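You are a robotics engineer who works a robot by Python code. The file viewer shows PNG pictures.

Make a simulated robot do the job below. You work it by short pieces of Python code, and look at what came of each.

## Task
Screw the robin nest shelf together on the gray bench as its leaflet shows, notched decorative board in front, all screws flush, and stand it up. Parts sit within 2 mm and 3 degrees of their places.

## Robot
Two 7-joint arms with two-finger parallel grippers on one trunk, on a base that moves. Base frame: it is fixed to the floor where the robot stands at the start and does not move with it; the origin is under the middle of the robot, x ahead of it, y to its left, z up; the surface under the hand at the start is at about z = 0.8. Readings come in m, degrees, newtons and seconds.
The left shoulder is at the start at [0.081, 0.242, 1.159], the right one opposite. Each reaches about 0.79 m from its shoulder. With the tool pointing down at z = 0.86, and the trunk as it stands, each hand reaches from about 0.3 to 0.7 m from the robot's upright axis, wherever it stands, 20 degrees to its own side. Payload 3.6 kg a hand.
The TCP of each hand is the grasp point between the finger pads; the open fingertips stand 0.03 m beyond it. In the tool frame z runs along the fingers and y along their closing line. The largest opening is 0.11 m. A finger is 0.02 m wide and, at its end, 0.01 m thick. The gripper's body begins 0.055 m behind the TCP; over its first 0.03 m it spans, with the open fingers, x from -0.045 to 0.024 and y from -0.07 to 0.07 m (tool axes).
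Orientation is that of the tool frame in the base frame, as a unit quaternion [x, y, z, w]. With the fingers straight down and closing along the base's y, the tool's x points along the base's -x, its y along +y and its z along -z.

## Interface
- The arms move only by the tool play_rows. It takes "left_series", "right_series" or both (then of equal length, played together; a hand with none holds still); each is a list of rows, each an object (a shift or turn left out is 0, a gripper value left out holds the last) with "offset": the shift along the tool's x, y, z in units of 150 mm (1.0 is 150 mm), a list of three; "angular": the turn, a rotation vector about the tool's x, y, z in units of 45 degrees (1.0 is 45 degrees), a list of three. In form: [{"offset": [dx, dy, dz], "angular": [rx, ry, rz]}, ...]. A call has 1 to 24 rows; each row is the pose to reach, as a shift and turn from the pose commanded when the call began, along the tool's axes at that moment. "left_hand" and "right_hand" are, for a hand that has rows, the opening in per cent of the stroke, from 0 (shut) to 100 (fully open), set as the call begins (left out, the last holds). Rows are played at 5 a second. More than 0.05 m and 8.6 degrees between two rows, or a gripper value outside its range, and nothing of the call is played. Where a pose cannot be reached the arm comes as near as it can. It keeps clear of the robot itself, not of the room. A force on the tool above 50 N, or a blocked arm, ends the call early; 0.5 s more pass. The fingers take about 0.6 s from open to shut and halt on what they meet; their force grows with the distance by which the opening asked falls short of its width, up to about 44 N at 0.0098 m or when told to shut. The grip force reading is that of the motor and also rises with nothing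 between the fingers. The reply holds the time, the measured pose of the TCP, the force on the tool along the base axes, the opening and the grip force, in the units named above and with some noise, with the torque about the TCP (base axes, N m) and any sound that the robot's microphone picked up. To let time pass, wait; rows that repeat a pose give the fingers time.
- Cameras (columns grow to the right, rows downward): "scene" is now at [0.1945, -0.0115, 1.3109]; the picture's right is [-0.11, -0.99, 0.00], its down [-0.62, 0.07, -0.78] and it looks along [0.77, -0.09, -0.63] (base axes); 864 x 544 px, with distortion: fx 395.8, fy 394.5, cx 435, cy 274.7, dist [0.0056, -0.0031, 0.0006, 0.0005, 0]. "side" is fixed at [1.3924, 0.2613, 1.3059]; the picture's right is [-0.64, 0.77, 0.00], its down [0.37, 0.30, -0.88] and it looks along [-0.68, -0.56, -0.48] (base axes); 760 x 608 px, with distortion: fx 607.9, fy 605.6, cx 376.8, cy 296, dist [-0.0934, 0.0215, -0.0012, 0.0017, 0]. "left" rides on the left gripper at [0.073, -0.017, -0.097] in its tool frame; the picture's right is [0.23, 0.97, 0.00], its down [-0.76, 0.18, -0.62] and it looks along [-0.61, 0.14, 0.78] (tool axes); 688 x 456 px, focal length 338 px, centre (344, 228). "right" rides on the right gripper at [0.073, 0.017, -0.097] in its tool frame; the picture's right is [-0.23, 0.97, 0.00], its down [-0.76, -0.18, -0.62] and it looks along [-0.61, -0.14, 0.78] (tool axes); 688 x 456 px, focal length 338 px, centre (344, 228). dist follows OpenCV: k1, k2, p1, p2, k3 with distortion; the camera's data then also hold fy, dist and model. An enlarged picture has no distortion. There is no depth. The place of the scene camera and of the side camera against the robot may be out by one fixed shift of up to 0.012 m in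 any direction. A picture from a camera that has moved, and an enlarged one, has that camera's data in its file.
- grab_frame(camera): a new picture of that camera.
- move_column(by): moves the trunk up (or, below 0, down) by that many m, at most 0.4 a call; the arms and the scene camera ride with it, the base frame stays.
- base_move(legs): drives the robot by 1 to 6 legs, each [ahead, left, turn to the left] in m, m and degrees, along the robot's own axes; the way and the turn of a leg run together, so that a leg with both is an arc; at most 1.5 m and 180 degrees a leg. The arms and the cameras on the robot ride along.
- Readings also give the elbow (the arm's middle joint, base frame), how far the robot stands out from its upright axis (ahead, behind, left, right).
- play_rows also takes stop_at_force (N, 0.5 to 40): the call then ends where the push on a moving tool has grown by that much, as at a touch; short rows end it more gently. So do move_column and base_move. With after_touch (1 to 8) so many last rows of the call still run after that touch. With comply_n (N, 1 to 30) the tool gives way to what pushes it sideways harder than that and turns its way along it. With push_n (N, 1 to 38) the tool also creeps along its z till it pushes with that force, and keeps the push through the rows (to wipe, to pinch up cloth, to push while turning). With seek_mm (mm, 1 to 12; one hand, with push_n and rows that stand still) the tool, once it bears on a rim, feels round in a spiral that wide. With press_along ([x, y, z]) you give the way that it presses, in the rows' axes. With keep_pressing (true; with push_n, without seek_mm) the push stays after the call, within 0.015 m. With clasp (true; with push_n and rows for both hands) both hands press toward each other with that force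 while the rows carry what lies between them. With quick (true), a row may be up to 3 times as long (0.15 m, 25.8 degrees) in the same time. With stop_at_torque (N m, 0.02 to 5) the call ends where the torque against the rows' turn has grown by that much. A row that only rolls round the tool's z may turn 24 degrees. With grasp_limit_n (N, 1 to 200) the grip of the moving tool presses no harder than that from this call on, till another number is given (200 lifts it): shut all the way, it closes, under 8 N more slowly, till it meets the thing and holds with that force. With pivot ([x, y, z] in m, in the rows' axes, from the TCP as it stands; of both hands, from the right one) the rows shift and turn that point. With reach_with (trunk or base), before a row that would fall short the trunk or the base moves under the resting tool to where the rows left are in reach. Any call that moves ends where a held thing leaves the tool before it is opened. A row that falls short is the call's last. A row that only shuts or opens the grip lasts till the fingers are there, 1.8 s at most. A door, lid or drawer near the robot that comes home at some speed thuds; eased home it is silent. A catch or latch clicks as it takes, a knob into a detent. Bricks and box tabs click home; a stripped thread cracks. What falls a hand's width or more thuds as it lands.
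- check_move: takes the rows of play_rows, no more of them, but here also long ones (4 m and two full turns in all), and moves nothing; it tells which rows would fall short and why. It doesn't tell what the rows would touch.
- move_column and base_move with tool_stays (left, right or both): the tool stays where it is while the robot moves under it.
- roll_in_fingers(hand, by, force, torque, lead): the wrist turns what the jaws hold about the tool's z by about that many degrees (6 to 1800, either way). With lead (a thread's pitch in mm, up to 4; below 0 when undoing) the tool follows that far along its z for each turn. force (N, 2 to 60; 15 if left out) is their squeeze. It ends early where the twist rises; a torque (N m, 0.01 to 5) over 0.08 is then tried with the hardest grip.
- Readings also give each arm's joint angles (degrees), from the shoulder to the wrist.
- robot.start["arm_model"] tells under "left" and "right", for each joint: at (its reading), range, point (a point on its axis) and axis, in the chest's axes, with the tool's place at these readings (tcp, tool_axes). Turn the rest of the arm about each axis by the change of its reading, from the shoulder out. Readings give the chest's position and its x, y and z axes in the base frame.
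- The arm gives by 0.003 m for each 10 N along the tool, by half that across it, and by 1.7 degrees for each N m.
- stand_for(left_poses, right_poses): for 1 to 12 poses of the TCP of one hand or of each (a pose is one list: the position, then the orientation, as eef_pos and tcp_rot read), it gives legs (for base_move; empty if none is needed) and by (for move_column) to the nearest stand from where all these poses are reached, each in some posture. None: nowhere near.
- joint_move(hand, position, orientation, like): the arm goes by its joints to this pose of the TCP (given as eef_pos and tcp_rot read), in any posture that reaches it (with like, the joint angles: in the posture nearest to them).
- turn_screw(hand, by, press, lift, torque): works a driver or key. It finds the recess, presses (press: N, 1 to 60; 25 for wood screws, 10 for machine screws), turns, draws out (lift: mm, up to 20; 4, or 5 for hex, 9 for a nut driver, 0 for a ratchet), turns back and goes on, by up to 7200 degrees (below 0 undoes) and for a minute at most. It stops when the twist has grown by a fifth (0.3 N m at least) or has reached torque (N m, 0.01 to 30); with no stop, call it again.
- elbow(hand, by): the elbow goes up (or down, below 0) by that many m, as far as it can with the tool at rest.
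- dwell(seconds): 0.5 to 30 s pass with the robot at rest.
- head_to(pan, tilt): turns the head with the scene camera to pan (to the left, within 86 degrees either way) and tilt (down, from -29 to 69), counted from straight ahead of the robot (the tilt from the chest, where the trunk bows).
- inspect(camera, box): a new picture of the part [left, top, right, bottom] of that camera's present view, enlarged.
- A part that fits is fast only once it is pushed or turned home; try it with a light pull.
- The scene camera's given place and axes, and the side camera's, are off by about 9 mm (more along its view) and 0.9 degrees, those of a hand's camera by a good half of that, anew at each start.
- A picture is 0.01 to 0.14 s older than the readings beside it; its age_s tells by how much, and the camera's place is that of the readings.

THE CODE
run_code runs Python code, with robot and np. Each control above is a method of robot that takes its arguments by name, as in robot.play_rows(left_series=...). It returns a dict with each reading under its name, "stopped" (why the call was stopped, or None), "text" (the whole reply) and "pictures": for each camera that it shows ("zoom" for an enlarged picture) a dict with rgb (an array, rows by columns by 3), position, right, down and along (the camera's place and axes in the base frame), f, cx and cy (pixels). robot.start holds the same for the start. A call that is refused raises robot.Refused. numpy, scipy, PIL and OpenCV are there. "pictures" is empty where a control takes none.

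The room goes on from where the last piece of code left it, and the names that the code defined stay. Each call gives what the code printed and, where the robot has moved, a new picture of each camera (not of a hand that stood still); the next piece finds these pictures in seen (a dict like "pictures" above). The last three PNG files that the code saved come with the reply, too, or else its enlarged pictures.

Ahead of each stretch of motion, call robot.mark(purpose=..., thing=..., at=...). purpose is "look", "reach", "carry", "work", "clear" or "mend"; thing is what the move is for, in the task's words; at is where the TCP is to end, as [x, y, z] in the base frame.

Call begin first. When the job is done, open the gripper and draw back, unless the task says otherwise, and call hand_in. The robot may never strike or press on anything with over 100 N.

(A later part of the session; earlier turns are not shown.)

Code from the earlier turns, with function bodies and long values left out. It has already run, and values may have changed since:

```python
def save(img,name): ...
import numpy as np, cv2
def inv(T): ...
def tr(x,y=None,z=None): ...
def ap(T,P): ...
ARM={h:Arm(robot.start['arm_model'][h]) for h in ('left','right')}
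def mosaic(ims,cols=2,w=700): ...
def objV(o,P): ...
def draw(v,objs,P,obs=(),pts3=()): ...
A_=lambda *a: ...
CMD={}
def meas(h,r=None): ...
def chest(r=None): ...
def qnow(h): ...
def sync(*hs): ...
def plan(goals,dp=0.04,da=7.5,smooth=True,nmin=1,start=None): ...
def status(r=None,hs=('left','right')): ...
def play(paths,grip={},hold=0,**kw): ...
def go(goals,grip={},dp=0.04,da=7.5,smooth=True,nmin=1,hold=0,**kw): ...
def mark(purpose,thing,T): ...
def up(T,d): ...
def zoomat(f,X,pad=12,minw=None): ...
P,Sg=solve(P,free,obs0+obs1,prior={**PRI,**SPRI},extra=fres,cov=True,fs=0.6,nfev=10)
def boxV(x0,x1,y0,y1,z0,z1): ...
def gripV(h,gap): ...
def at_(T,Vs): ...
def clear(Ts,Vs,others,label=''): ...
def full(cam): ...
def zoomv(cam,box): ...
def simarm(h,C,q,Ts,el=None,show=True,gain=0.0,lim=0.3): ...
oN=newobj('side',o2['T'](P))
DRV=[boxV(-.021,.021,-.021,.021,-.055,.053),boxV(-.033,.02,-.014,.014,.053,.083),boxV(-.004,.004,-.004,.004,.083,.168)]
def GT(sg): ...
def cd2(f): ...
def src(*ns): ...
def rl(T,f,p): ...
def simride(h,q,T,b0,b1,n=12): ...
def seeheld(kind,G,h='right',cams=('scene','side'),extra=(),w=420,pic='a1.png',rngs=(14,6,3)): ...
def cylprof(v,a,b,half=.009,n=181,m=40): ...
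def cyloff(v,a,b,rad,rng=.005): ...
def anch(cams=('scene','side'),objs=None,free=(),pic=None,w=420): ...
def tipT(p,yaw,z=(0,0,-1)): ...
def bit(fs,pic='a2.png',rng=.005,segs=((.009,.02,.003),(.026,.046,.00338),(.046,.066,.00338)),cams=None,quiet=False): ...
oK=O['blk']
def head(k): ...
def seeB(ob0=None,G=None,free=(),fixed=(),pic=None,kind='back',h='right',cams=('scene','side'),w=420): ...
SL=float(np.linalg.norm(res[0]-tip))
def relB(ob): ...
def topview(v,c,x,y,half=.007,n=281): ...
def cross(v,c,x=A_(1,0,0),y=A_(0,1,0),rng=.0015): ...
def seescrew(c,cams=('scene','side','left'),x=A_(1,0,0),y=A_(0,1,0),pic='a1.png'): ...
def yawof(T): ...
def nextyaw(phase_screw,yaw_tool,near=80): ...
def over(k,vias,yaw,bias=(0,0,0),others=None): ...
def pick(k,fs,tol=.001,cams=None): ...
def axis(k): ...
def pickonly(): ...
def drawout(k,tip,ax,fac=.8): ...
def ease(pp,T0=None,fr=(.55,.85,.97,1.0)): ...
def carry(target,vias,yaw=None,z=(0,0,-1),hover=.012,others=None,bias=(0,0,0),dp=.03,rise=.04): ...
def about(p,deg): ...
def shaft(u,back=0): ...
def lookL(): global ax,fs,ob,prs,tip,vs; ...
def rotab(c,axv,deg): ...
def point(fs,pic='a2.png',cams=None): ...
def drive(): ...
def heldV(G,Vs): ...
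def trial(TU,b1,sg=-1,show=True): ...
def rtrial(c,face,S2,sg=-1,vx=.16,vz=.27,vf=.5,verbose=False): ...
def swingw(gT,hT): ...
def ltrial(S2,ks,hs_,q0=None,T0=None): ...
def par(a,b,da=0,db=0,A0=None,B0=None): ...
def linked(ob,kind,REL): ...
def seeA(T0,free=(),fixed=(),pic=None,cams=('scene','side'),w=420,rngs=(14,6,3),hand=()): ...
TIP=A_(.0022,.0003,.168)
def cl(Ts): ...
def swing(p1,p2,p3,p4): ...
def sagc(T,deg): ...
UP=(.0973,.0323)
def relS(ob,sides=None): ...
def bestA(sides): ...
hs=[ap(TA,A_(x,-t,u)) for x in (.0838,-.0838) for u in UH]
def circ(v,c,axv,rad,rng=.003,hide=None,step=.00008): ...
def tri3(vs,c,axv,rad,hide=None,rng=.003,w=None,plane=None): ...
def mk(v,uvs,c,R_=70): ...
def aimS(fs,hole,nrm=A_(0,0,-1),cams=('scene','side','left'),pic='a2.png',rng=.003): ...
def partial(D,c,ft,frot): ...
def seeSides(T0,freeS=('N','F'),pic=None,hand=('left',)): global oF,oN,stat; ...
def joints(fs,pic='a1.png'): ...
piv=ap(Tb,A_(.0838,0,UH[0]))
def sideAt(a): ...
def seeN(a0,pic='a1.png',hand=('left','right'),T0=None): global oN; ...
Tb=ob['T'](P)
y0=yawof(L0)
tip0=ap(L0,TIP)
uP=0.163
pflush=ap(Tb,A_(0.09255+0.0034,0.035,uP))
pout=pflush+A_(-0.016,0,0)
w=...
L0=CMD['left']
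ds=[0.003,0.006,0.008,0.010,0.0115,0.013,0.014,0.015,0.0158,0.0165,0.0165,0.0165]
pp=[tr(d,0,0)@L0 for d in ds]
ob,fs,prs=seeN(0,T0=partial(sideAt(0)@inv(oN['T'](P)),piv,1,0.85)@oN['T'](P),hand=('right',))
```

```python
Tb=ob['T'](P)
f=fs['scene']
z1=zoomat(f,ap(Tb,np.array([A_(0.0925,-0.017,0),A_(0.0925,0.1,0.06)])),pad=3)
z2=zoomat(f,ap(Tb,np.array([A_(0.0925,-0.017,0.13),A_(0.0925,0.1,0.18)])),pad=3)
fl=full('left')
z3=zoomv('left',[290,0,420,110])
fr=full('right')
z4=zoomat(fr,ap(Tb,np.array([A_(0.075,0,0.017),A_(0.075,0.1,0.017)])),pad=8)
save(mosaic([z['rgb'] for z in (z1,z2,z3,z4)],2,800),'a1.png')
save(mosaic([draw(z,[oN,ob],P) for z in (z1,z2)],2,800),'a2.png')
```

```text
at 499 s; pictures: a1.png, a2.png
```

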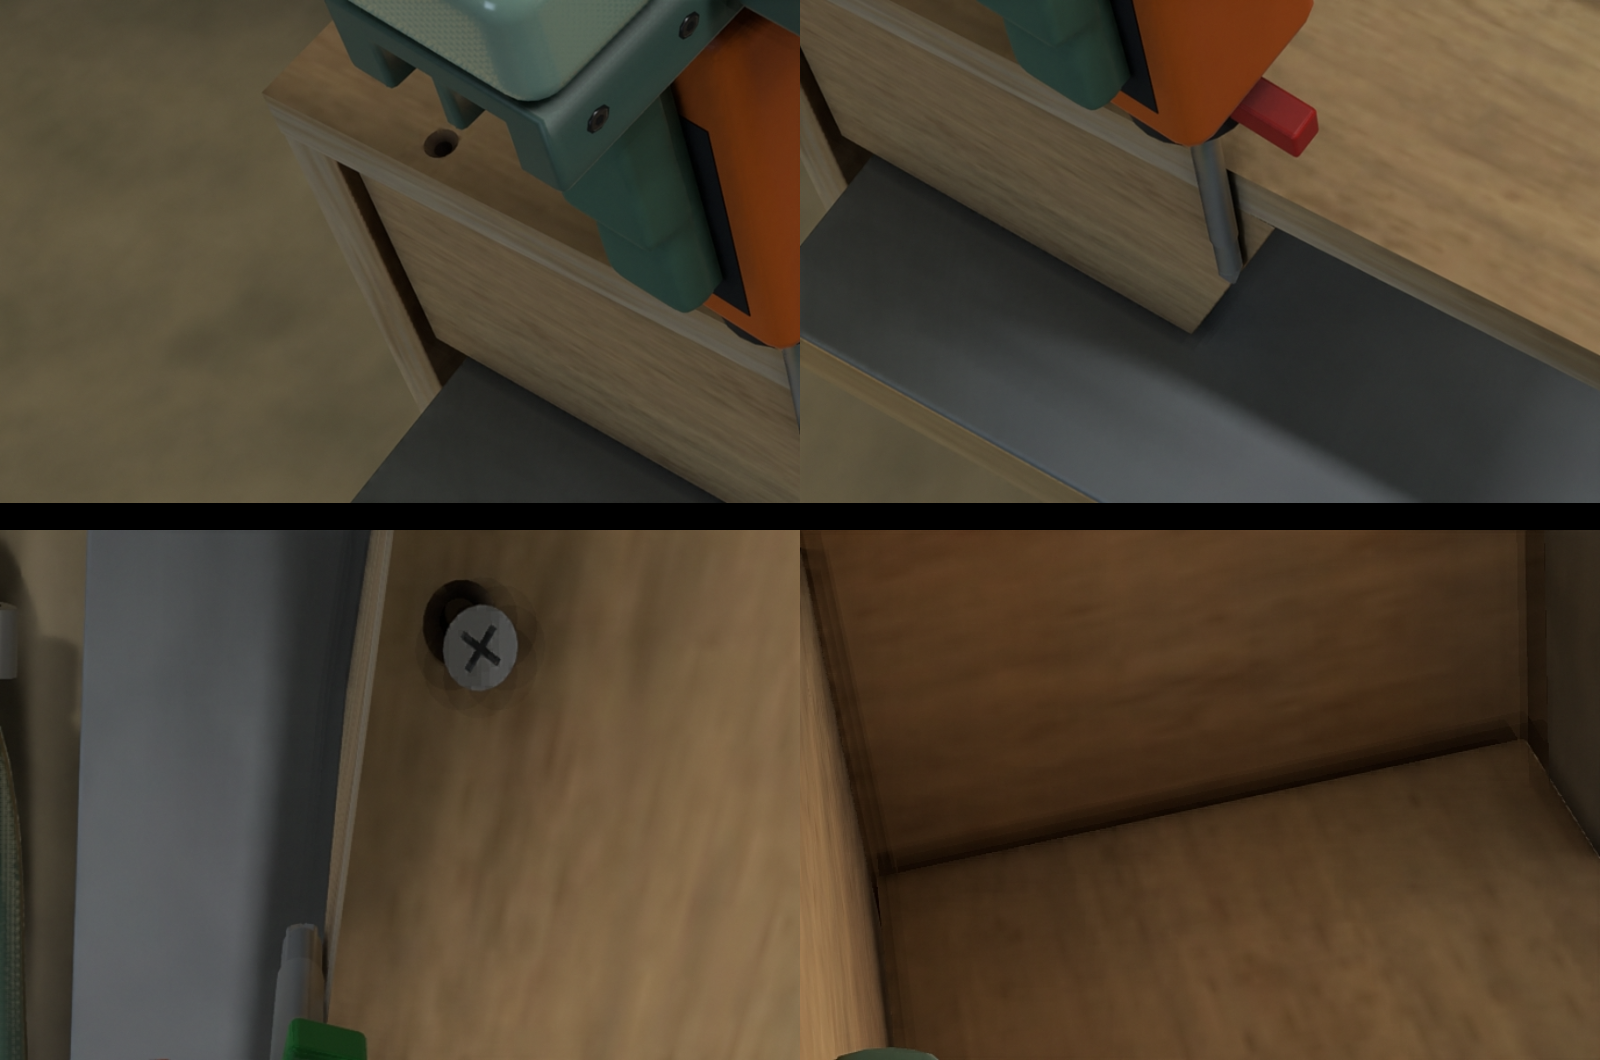

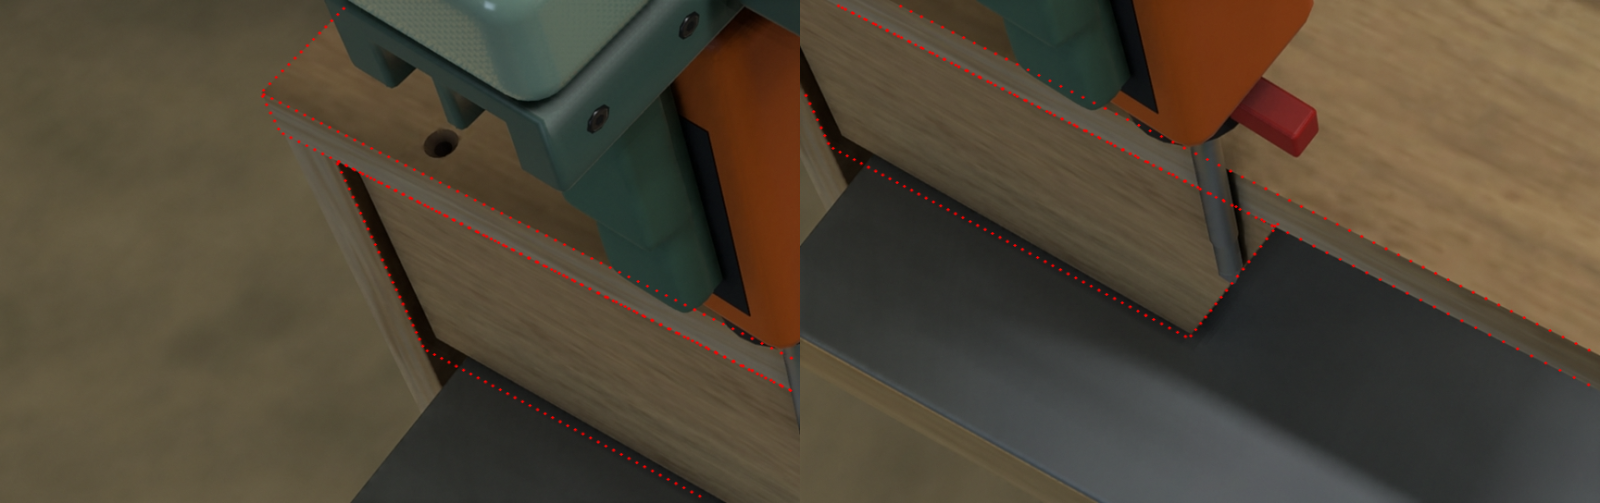

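```python
Tb=ob['T'](P)
ob,fs,prs=seeN(-2.7,hand=('right',)); relS(ob)
f=fs['scene']
z1=zoomat(f,ap(Tb,np.array([A_(0.0925,-0.017,0),A_(0.0925,0.1,0.06)])),pad=3)
z2=zoomat(f,ap(Tb,np.array([A_(0.0925,-0.017,0.13),A_(0.0925,0.1,0.18)])),pad=3)
save(mosaic([draw(z,[oN,ob],P) for z in (z1,z2)],2,800),'a2.png')
Ts_=inv(ob['T'](P))@oN['T'](P)
print('face x at push', ap(Ts_,A_(0.0086,0.005,uP-0.0178)), 'shaft', ap(inv(ob['T'](P))@meas('left'),TIP-A_(0,0,0.03)))
```

```text
sc:305/0.23 sc:202/0.09 sc:404/0.12 sc:298/0.15 si:349/0.19 si:247/0.12 si:393/0.12 si:341/0.23 ri:195/0.45 ri:124/0.23 ri:110/0.35
  shot110_scene [-0.4  0.4 -0.3  0.2  0.6 -0.2] +- [0.2 0.3 0.1 0.4 0.4 0.4]
  shot111_right [-0.3 -0.3  0.8  5.3  4.2 -0.4] +- [0.2 0.4 0.3 1.5 0.6 0.8]
  back_77 [ 0.03  0.01  0.02 -0.   -0.04  0.12] +- [0.03 0.05 0.06 0.25 0.26 0.19]
  side_76 [ 0.61 -0.96  0.32 -5.04 -4.92 15.8 ] +- [0.07 0.09 0.13 0.98 1.06 0.7 ]
  blk0 [653.54 790.75 144.11] +- [0.02 0.04 0.49]
near pilot-hole (x,y,u) upper [-0.78 -0.04  0.76] lower [-2.83  0.28  0.79] rot [0.28 1.8  0.3 ]
far pilot-hole (x,y,u) upper [ 0.81  0.62 -1.73] lower [ 1.07  0.96 -1.73] rot [ 0.3  -0.23  0.06]
face x at push [0.0931 0.0048 0.1635] shaft [0.096  0.0045 0.1637]
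at 499 s; pictures: a1.png, a2.png
```

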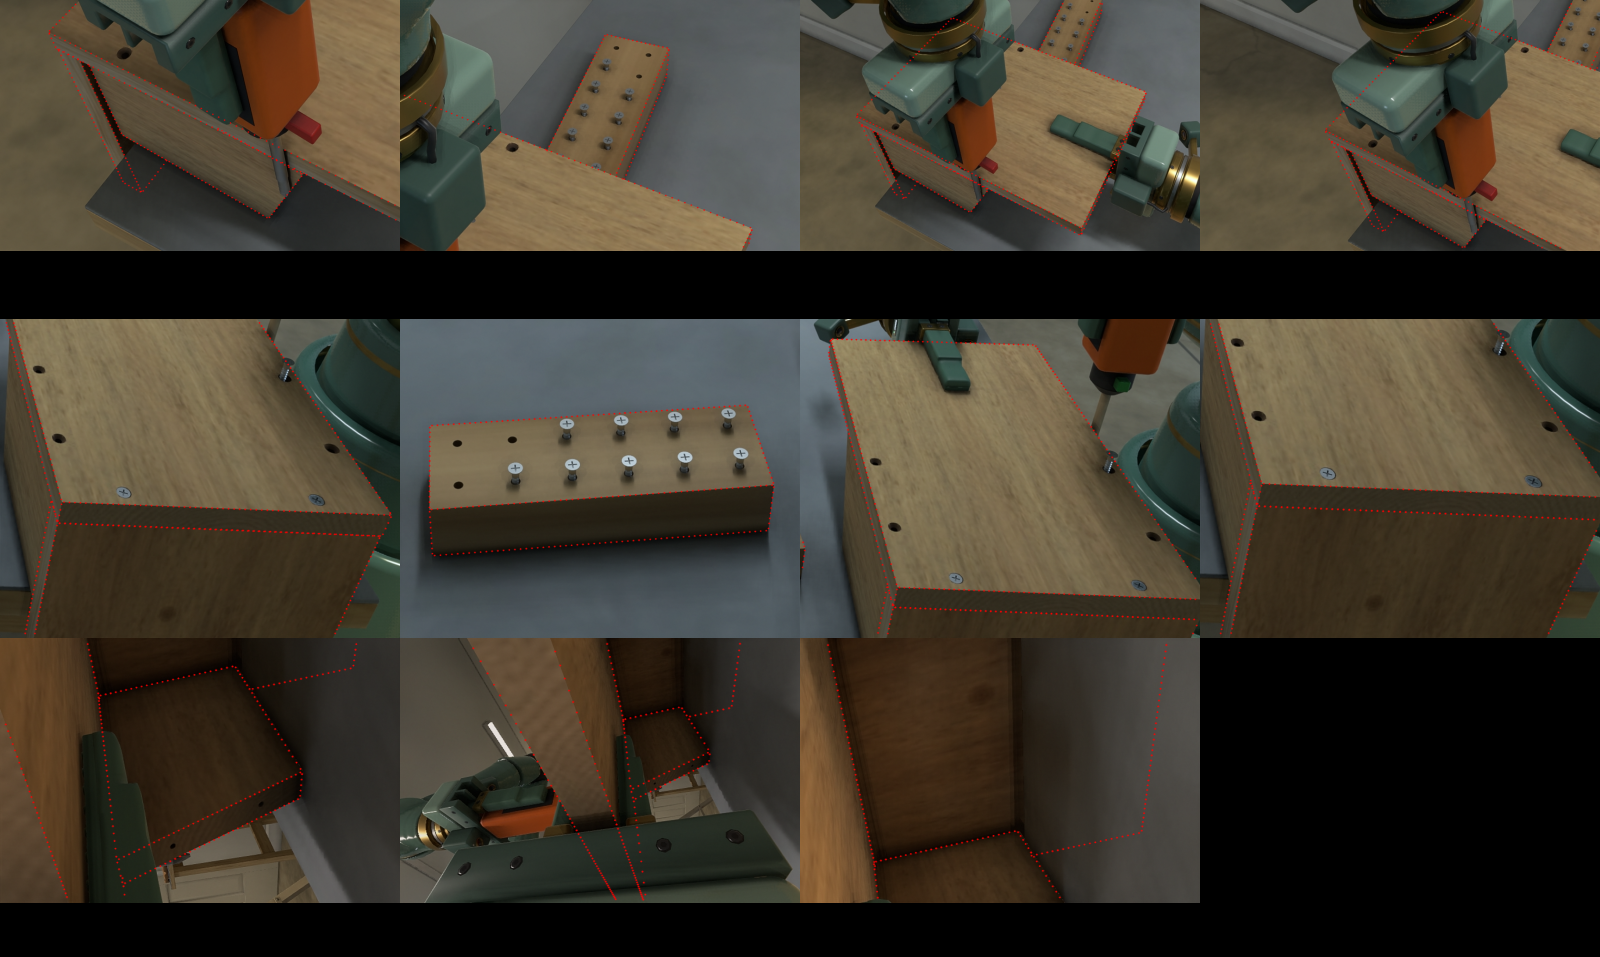

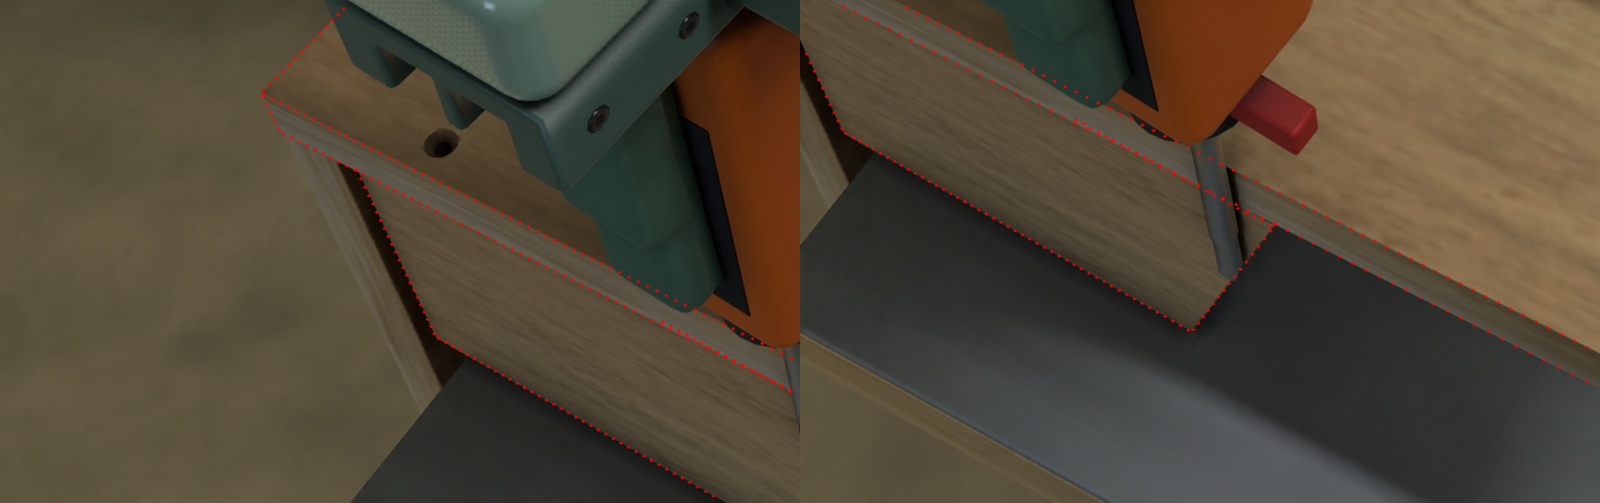

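```python
L0=CMD['left']; Tb=ob['T'](P)
cp_=ap(L0,TIP-A_(0,0,0.033))
pp=[rotab(cp_,(0,1,0),-a)@L0 for a in (1,2,3,3.8,4.5,5.0,5.3,5.3)]
print(pp[-1][:3,2], ap(pp[-1],TIP)-ap(L0,TIP))
simarm('left',chest(),qnow('left'),pp)
mark('mend','left side board',pp[-1])
r=play({'left':pp},stop_at_force=6); status()
def seeN2(a):
    global ob,fs,prs
    Tn=oN['T'](P); pv=ap(Tn,A_(0,0,UP[0]))
    ob,fs,prs=seeN(0,T0=about(pv,a)@Tn,hand=('right',),pic=None); out=relS(ob)
    f=fs['scene']; Tb=ob['T'](P)
    z1=zoomat(f,ap(Tb,np.array([A_(0.0925,-0.017,0),A_(0.0925,0.1,0.06)])),pad=3)
    z2=zoomat(f,ap(Tb,np.array([A_(0.0925,-0.017,0.13),A_(0.0925,0.1,0.18)])),pad=3)
    save(mosaic([z1['rgb'],z2['rgb']]+[draw(z,[oN,ob],P) for z in (z1,z2)],2,800),'a2.png')
seeN2(2.0)
```

```text
[ 0.0924  0.     -0.9957] [0.003  0.     0.0001]
L err 0.000 end [72, 60, -67, 141, 120, -122, 20] min [71, 58, -67, 135, 120, -125, 20] max [72, 60, -66, 141, 126, -122, 21] elbow [0.2  1.01 1.17] wrist [0.3  0.75 1.22]
 L p=[0.3222 0.7432 1.0253] z=[ 0.096  0.005 -0.995] x=[0.087 0.996 0.014] F=[-0.5 -0.8 -3.2] M=[0.   0.   0.03] gap=0.0417 gf=43.8 q=[70, 59, -66, 141, 121, -124, 22] err=[-0.2 -3.5 -0.6] mm 0.43 deg
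 R p=[0.4307 0.6736 0.9035] z=[0.001 1.    0.007] x=[ 1.    -0.001 -0.002] F=[ 0.7 -0.7 -3.4] M=[-0.61 -0.04 -0.01] gap=0.0174 gf=43.9 q=[28, -4, -39, 66, 121, -59, -170] err=[0.4 0.3 0.5] mm 0.78 deg
sc:207/0.50 sc:207/0.18 sc:348/0.21 sc:236/0.32 si:351/0.20 si:245/0.12 si:386/0.16 si:346/0.21 ri:206/0.45 ri:117/0.23 ri:113/0.42
  shot110_scene [-0.1 -1.7 -1.5 -2.5  0.   1.3] +- [0.3 0.3 0.1 0.4 0.4 0.4]
  shot113_right [-0.4 -0.1  1.3  5.2  5.1 -1.1] +- [0.2 0.4 0.3 1.4 0.6 0.8]
  back_79 [-0.09  0.07  0.06 -0.85 -1.08 -0.28] +- [0.04 0.05 0.06 0.25 0.26 0.19]
  side_78 [-1.11  0.46  0.06 -1.8  -9.88  1.29] +- [0.07 0.11 0.13 1.   1.05 0.64]
  blk0 [653.52 790.81 143.65] +- [0.02 0.04 0.5 ]
near pilot-hole (x,y,u) upper [ 0.68 -0.2   0.3 ] lower [1.01 0.19 0.3 ] rot [ 0.33 -0.29  0.79]
far pilot-hole (x,y,u) upper [ 0.74  0.75 -1.69] lower [ 1.02  1.03 -1.69] rot [ 0.25 -0.24 -0.  ]
at 501 s; pictures: scene, left, side, a2.png
```

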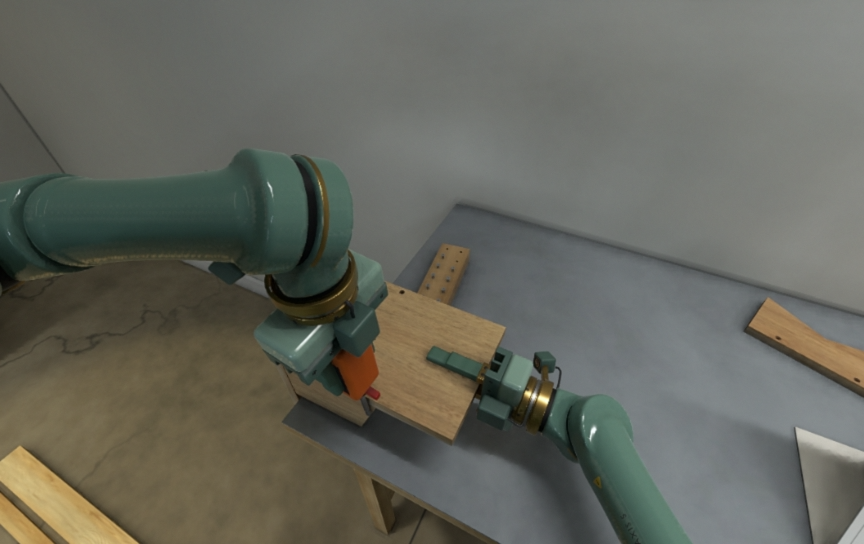

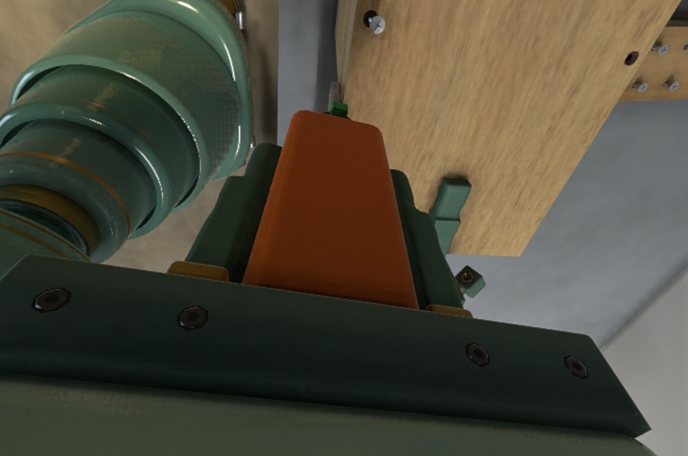

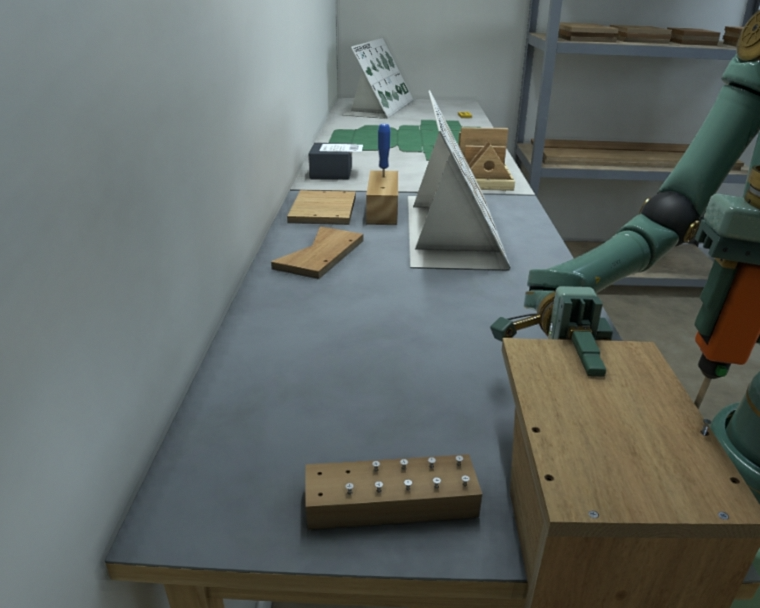

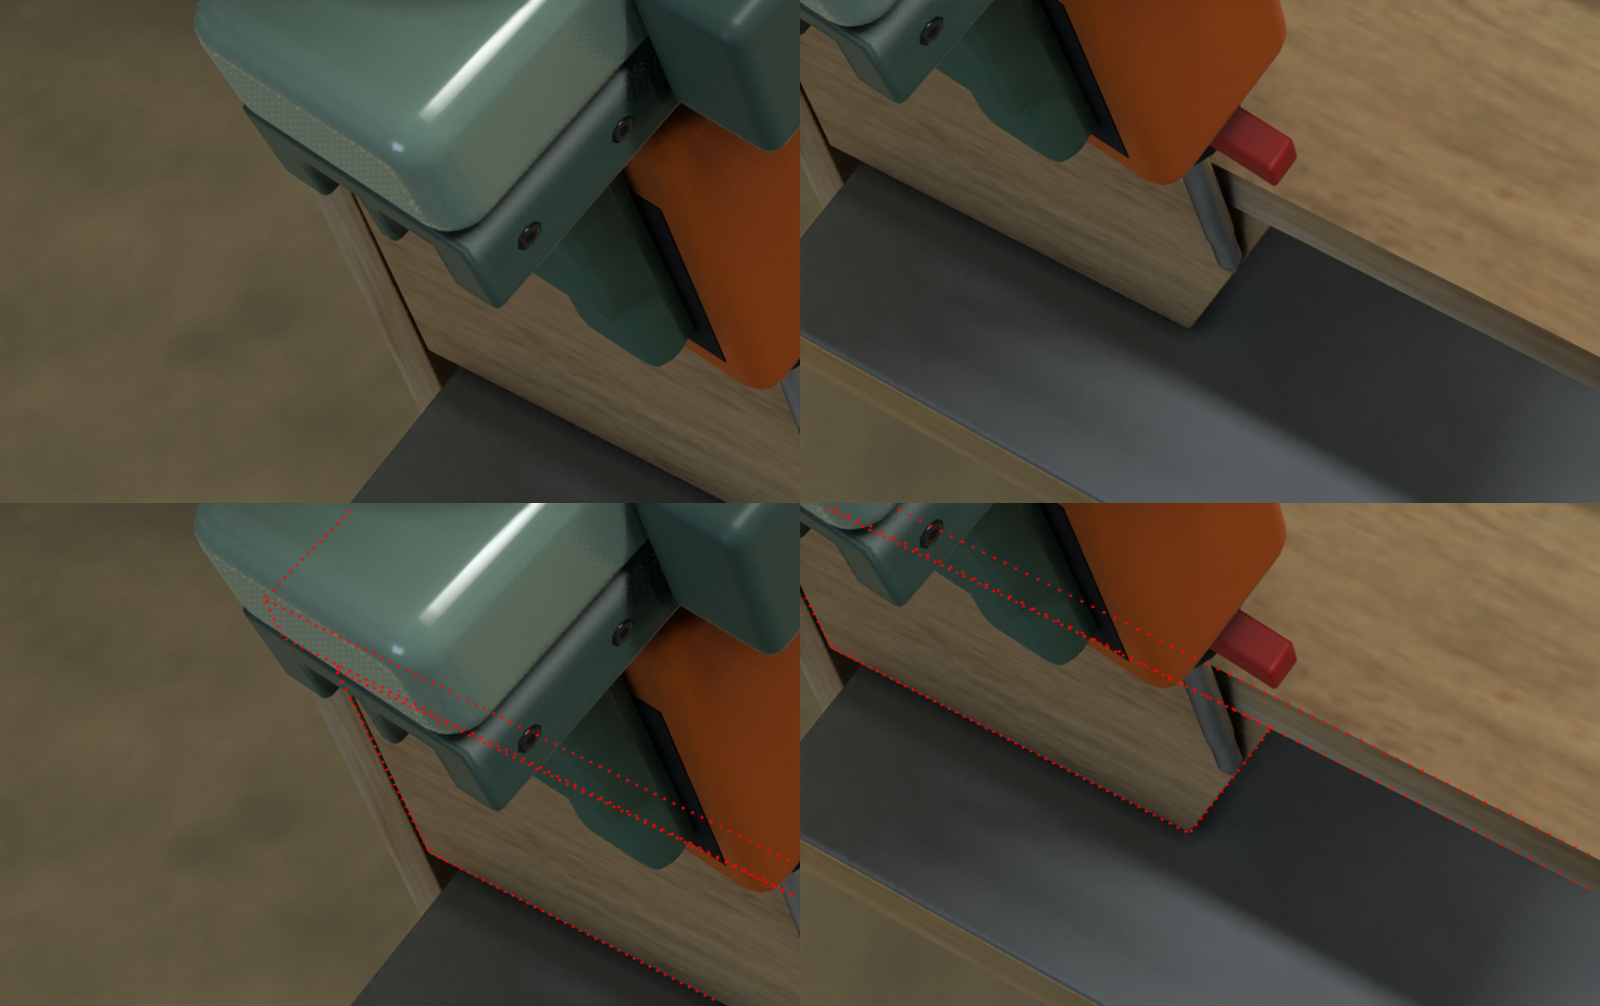

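```python
sync('left'); L0=CMD['left']; t0_=ap(L0,TIP); y0=yawof(L0); C=chest()
oth={'back':[objV(ob,P)],'near':[objV(oN,P)],'R':at_(CMD['right'],gripV('right',0.017)),'blk':[objV(oK,P)],'scrA':[boxV(0.342,0.352,0.792,0.802,0.91,0.926)]}
for k in [(0,0),(0,1),(1,0),(1,1),(2,0),(2,1)]:
    print(k,head(k).round(4))
    g=tipT(head(k)+[0,0,0.0055],30)
    w=[tr(-0.007,0,0.004)@L0, tipT(t0_+[-0.014,0,0.05],y0), tipT(A_(0.35,0.755,0.955),y0-5), tipT(A_(0.45,0.77,0.96),58), tipT(A_(head(k)[0]-0.015,head(k)[1],0.94),35),up(g,0.035),g]
    pp=ease(plan({'left':w})['left'])
    q_,_=simarm('left',C,qnow('left'),pp)
    turn=[about(head(k),a)@g for a in (15,30,45,66)]+[up(about(head(k),66)@g,z) for z in (0.03,0.06,0.09,0.12)]
    q2,_=simarm('left',C,q_,turn)
    h_=hs[1]
    w2=[tipT(A_(0.5,0.81,0.975),92),tipT(A_(0.40,0.85,0.975),88),tipT(h_+[0,0,SL+0.006],85)]
    p2=plan({'left':w2},start={'left':turn[-1]})['left']
    q3,_=simarm('left',C,q2,p2+[tipT(h_,85)])
```

```text
(0, 0) [0.5813 0.7644 0.8411]
L err 0.000 end [79, 28, -62, 67, 112, -127, -75] min [79, 28, -71, 67, 112, -139, -75] max [94, 59, -61, 139, 149, -127, 25] elbow [0.32 0.88 1.16] wrist [0.58 0.76 1.2 ]
L err 0.000 end [99, 28, -76, 63, 134, -133, -4] min [80, 28, -76, 63, 113, -133, -61] max [99, 29, -64, 67, 134, -119, -4] elbow [0.33 0.88 1.25] wrist [0.58 0.76 1.32]
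L err 0.000 end [97, 77, -83, 127, 134, -118, -9] min [97, 36, -83, 75, 134, -133, -9] max [105, 77, -77, 127, 147, -118, 1] elbow [0.13 1.05 1.24] wrist [0.35 0.86 1.27]
(0, 1) [0.577  0.7941 0.8411]
L err 0.000 end [78, 31, -61, 68, 113, -127, -78] min [78, 31, -71, 68, 113, -140, -78] max [94, 59, -60, 139, 149, -127, 25] elbow [0.31 0.9  1.16] wrist [0.57 0.79 1.2 ]
L err 0.000 end [99, 32, -75, 64, 134, -133, -6] min [79, 32, -75, 64, 113, -133, -63] max [99, 33, -63, 68, 134, -119, -6] elbow [0.32 0.9  1.25] wrist [0.58 0.79 1.32]
L err 0.000 end [97, 77, -84, 127, 134, -118, -9] min [97, 39, -84, 77, 134, -133, -9] max [105, 77, -77, 127, 147, -118, 1] elbow [0.13 1.05 1.24] wrist [0.35 0.86 1.27]
(1, 0) [0.611  0.7687 0.8411]
L err 0.000 end [81, 22, -60, 53, 107, -124, -84] min [79, 22, -71, 53, 107, -139, -84] max [94, 59, -59, 138, 149, -124, 25] elbow [0.33 0.85 1.17] wrist [0.61 0.77 1.2 ]
L err 0.000 end [98, 21, -70, 48, 127, -135, -11] min [82, 21, -70, 48, 108, -135, -70] max [98, 23, -62, 53, 127, -120, -11] elbow [0.34 0.85 1.25] wrist [0.61 0.77 1.32]
L err 0.000 end [95, 77, -81, 127, 134, -119, -8] min [95, 30, -81, 64, 134, -137, -8] max [104, 77, -72, 127, 147, -119, 3] elbow [0.13 1.05 1.23] wrist [0.35 0.86 1.27]
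(1, 1) [0.6067 0.7983 0.8411]
L err 0.000 end [80, 25, -59, 54, 107, -125, -86] min [79, 25, -71, 54, 107, -140, -86] max [94, 59, -58, 139, 149, -125, 25] elbow [0.33 0.87 1.17] wrist [0.6 0.8 1.2]
L err 0.000 end [97, 25, -70, 50, 128, -135, -13] min [81, 25, -70, 50, 108, -135, -72] max [97, 26, -61, 54, 128, -120, -13] elbow [0.34 0.87 1.25] wrist [0.61 0.8  1.32]
L err 0.000 end [94, 77, -81, 127, 134, -119, -8] min [94, 34, -81, 67, 134, -137, -8] max [103, 77, -72, 127, 148, -119, 3] elbow [0.13 1.05 1.23] wrist [0.35 0.86 1.27]
(2, 0) [0.6407 0.773  0.8411]
L err 0.000 end [86, 13, -60, 32, 101, -117, -99] min [79, 13, -71, 32, 101, -139, -99] max [94, 59, -59, 139, 149, -117, 25] elbow [0.35 0.81 1.19] wrist [0.64 0.77 1.2 ]
L err 0.000 end [100, 8, -61, 20, 110, -130, -30] min [86, 8, -63, 20, 101, -130, -84] max [100, 13, -61, 32, 110, -116, -28] elbow [0.36 0.78 1.27] wrist [0.64 0.77 1.32]
L err 0.000 end [91, 77, -77, 127, 135, -120, -7] min [91, 23, -77, 52, 127, -144, -7] max [101, 77, -61, 127, 148, -120, 6] elbow [0.13 1.05 1.23] wrist [0.35 0.86 1.27]
(2, 1) [0.6364 0.8026 0.8411]
L err 0.000 end [85, 17, -59, 34, 101, -118, -100] min [79, 17, -71, 34, 101, -139, -100] max [94, 59, -58, 139, 149, -118, 25] elbow [0.35 0.83 1.19] wrist [0.63 0.8  1.2 ]
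L err 0.000 end [99, 13, -61, 24, 112, -132, -29] min [85, 13, -62, 24, 101, -132, -85] max [99, 17, -60, 34, 112, -116, -29] elbow [0.35 0.8  1.26] wrist [0.64 0.8  1.32]
L err 0.000 end [92, 77, -78, 127, 135, -120, -7] min [92, 26, -78, 54, 128, -143, -8] max [101, 77, -62, 127, 148, -120, 6] elbow [0.13 1.05 1.23] wrist [0.35 0.86 1.27]
at 501 s; pictures: none, as the robot has not moved
```

```python
print(ARM['left'].rng)
k=(0,0)
g=tipT(head(k)+[0,0,0.0058],30)
w=[tr(-0.007,0,0.004)@L0, tipT(t0_+[-0.014,0,0.05],y0), tipT(A_(0.35,0.750,0.945),y0-5), tipT(A_(0.45,0.755,0.95),58), tipT(A_(head(k)[0]-0.012,head(k)[1],0.938),35),up(g,0.035),g]
pp=[tr(-0.004,0,0.001)@L0]+ease(plan({'left':w},dp=0.035)['left'])
simarm('left',C,qnow('left'),pp)
clear(pp,gripV('left',0.042)+DRV,oth)
mark('reach','screw',g)
play({'left':pp}); status()
seeN2(0)
tip,ax,vs=bit(fs,pic='a1.png'); print('to head',((head(k)-tip)*1e3).round(2))
```

```text
[[ -66.  170.]
 [ -23.  147.]
 [-147.  147.]
 [   2.  144.]
 [-164.  164.]
 [-164.  164.]
 [-172.  172.]]
L err 0.000 end [79, 28, -62, 67, 112, -126, -75] min [71, 28, -71, 67, 112, -139, -75] max [92, 60, -61, 142, 146, -124, 25] elbow [0.32 0.88 1.16] wrist [0.58 0.76 1.2 ]
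clear  17 {'back': '4@0', 'near': '0@0', 'R': '52@5', 'blk': '15@16', 'scrA': '35@0'}
 L p=[0.5797 0.7656 1.0155] z=[-0.003 -0.003 -1.   ] x=[ 0.866  0.5   -0.004] F=[-0.5 -0.2 -3.1] M=[-0.02  0.02  0.02] gap=0.0417 gf=44.2 q=[75, 26, -53, 67, 110, -134, -72] err=[0.5 2.1 0.6] mm 0.23 deg
 R p=[0.4306 0.6747 0.9033] z=[0.001 1.    0.007] x=[ 1.    -0.001 -0.002] F=[-1.1 -0.6 -3.1] M=[-0.66 -0.09  0.01] gap=0.0174 gf=43.8 q=[28, -3, -39, 67, 121, -59, -170] err=[0.3 1.3 0.3] mm 0.78 deg
sc:360/0.38 sc:195/0.10 sc:486/0.14 sc:403/0.20 si:356/0.19 si:246/0.12 si:381/0.13 si:347/0.23 ri:206/0.55 ri:127/0.41 ri:105/0.66
  shot114_scene [-0.5  0.2 -0.5 -0.1  0.7 -0.6] +- [0.2 0.3 0.1 0.4 0.3 0.3]
  shot115_right [ 0.5  2.2  1.5 12.8  1.9 -0.9] +- [0.2 0.4 0.3 1.4 0.6 0.8]
  back_81 [ 0.13 -0.18 -0.1   0.75  0.76  0.28] +- [0.03 0.05 0.06 0.25 0.24 0.2 ]
  side_80 [ 0.25 -0.81  0.02  2.96 10.29 -2.12] +- [0.07 0.09 0.13 0.93 0.92 0.7 ]
  blk0 [653.54 790.76 144.16] +- [0.02 0.04 0.49]
near pilot-hole (x,y,u) upper [ 0.12 -0.15  1.06] lower [0.29 0.08 1.06] rot [ 0.21 -0.15  0.25]
far pilot-hole (x,y,u) upper [ 0.85  0.61 -1.84] lower [ 1.11  0.94 -1.84] rot [ 0.29 -0.23  0.04]
  bit scene [np.float64(1.0), np.float64(1.1), np.float64(1.1)] q 2.5 [-0.44  0.9  -0.  ]
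  bit side [np.float64(-0.94), np.float64(-1.4), np.float64(-1.82)] q 2.7 [ 0.99 -0.14 -0.  ]
  tip [0.5806 0.7667 0.8475] vs cmd [-0.72  2.33  0.59] axis [ 0.015  0.002 -1.   ]
to head [ 0.76 -2.42 -6.39]
at 505 s; pictures: scene, left, side, a2.png, a1.png
```

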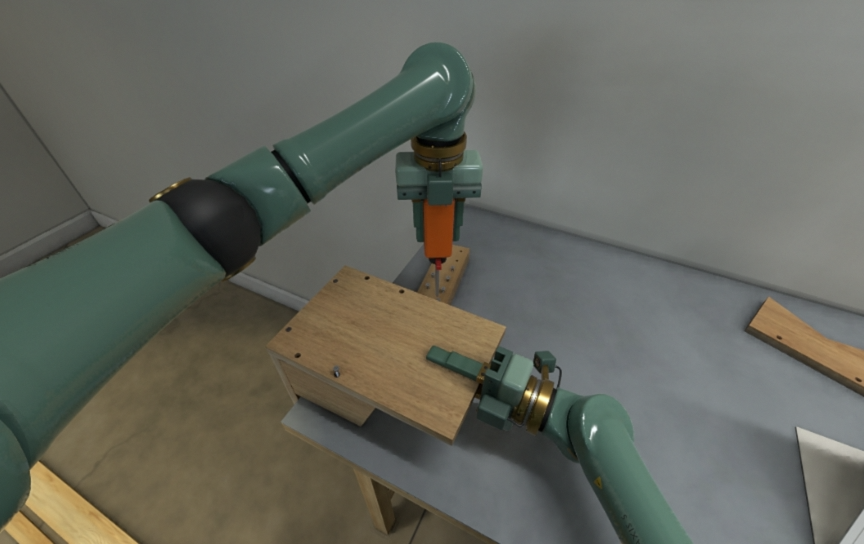

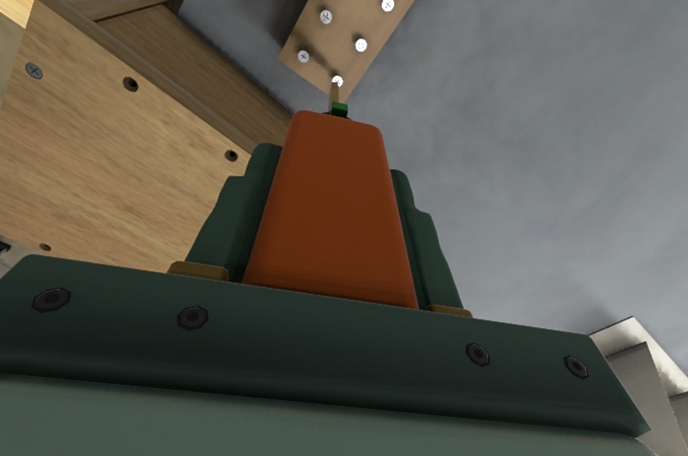

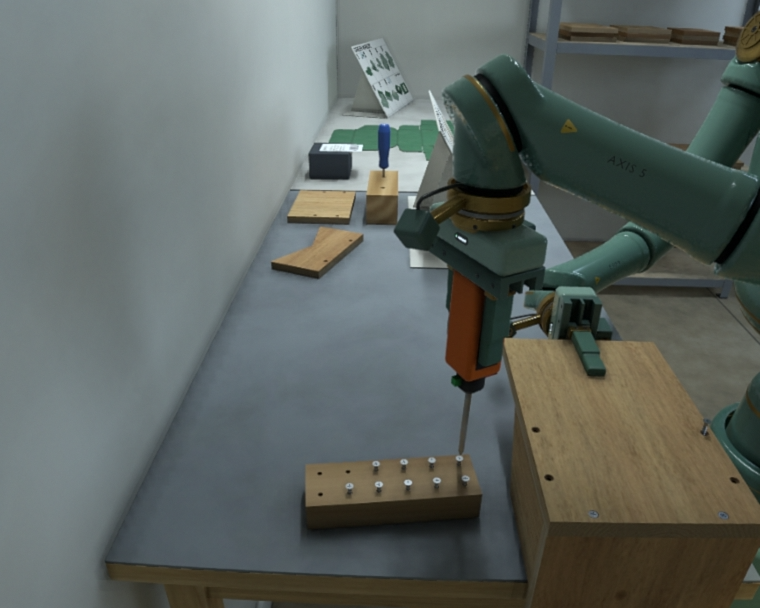

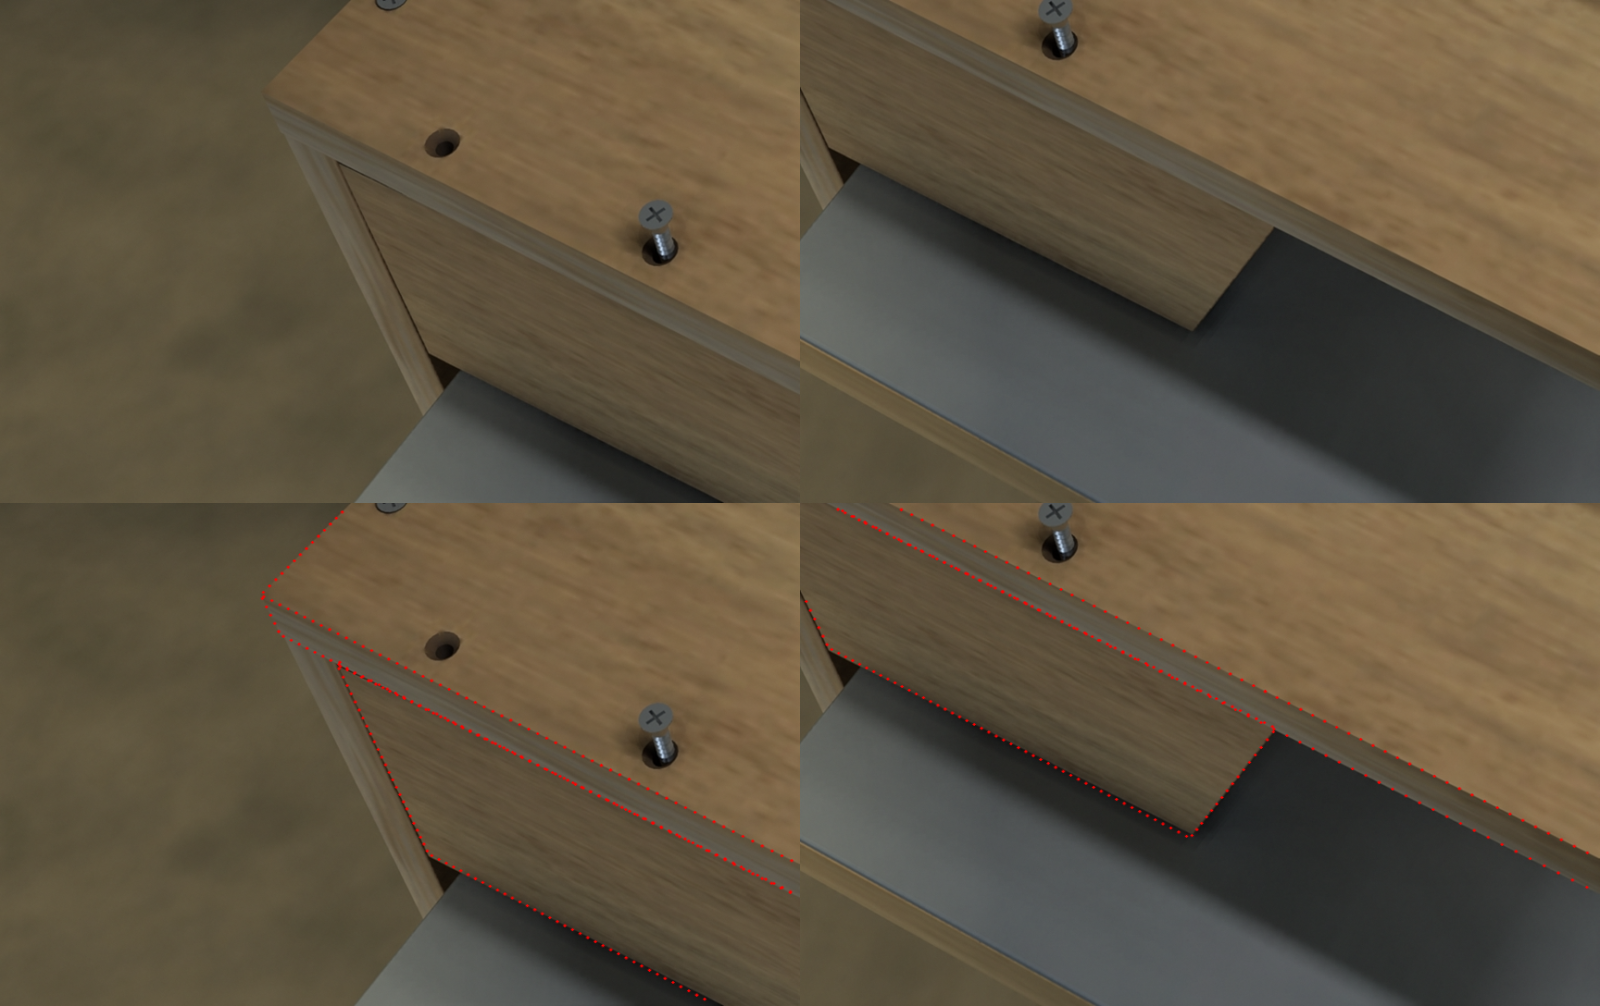

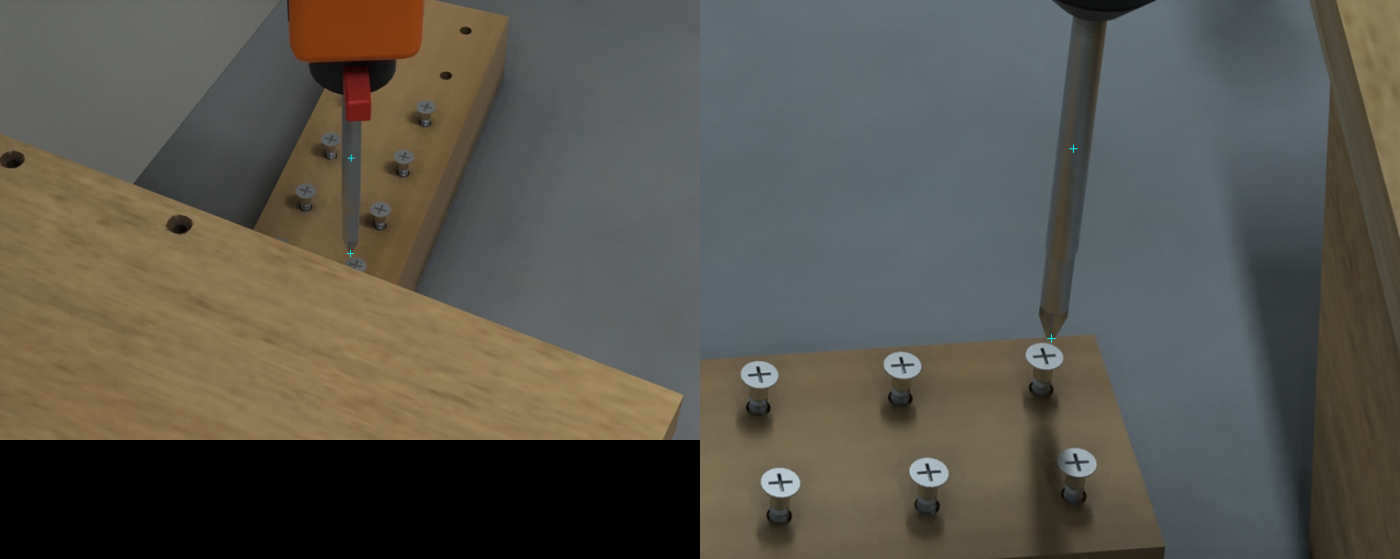

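```python
d=head(k)+[0,0,0.0052]-tip
g=tr(d*A_(1,0.9,1))@CMD['left']; mark('reach','screw',g)
go({'left':g},nmin=2); status(hs=['left'])
tip,ax,vs=bit(fs,pic='a1.png'); print('to head',((head(k)-tip)*1e3).round(2))
```

```text
L p=[0.5784 0.7631 1.0146] z=[-0.002 -0.001 -1.   ] x=[ 0.866  0.5   -0.002] F=[ 0.2 -1.2 -2.3] M=[ 0.01 -0.04 -0.02] gap=0.0417 gf=43.8 q=[75, 26, -53, 67, 110, -134, -72] err=[-1.6  1.7  0.9] mm 0.12 deg
  bit scene [np.float64(-0.04), np.float64(0.06), np.float64(0.1)] q 2.6 [-0.43  0.9  -0.  ]
  bit side [np.float64(0.48), np.float64(0.04), np.float64(-0.38)] q 2.7 [ 0.99 -0.14 -0.  ]
  tip [0.5809 0.7639 0.8466] vs cmd [-1.17  1.7   0.88] axis [ 0.016  0.002 -1.   ]
to head [ 0.45  0.39 -5.49]
at 506 s; pictures: scene, side, a1.png
```

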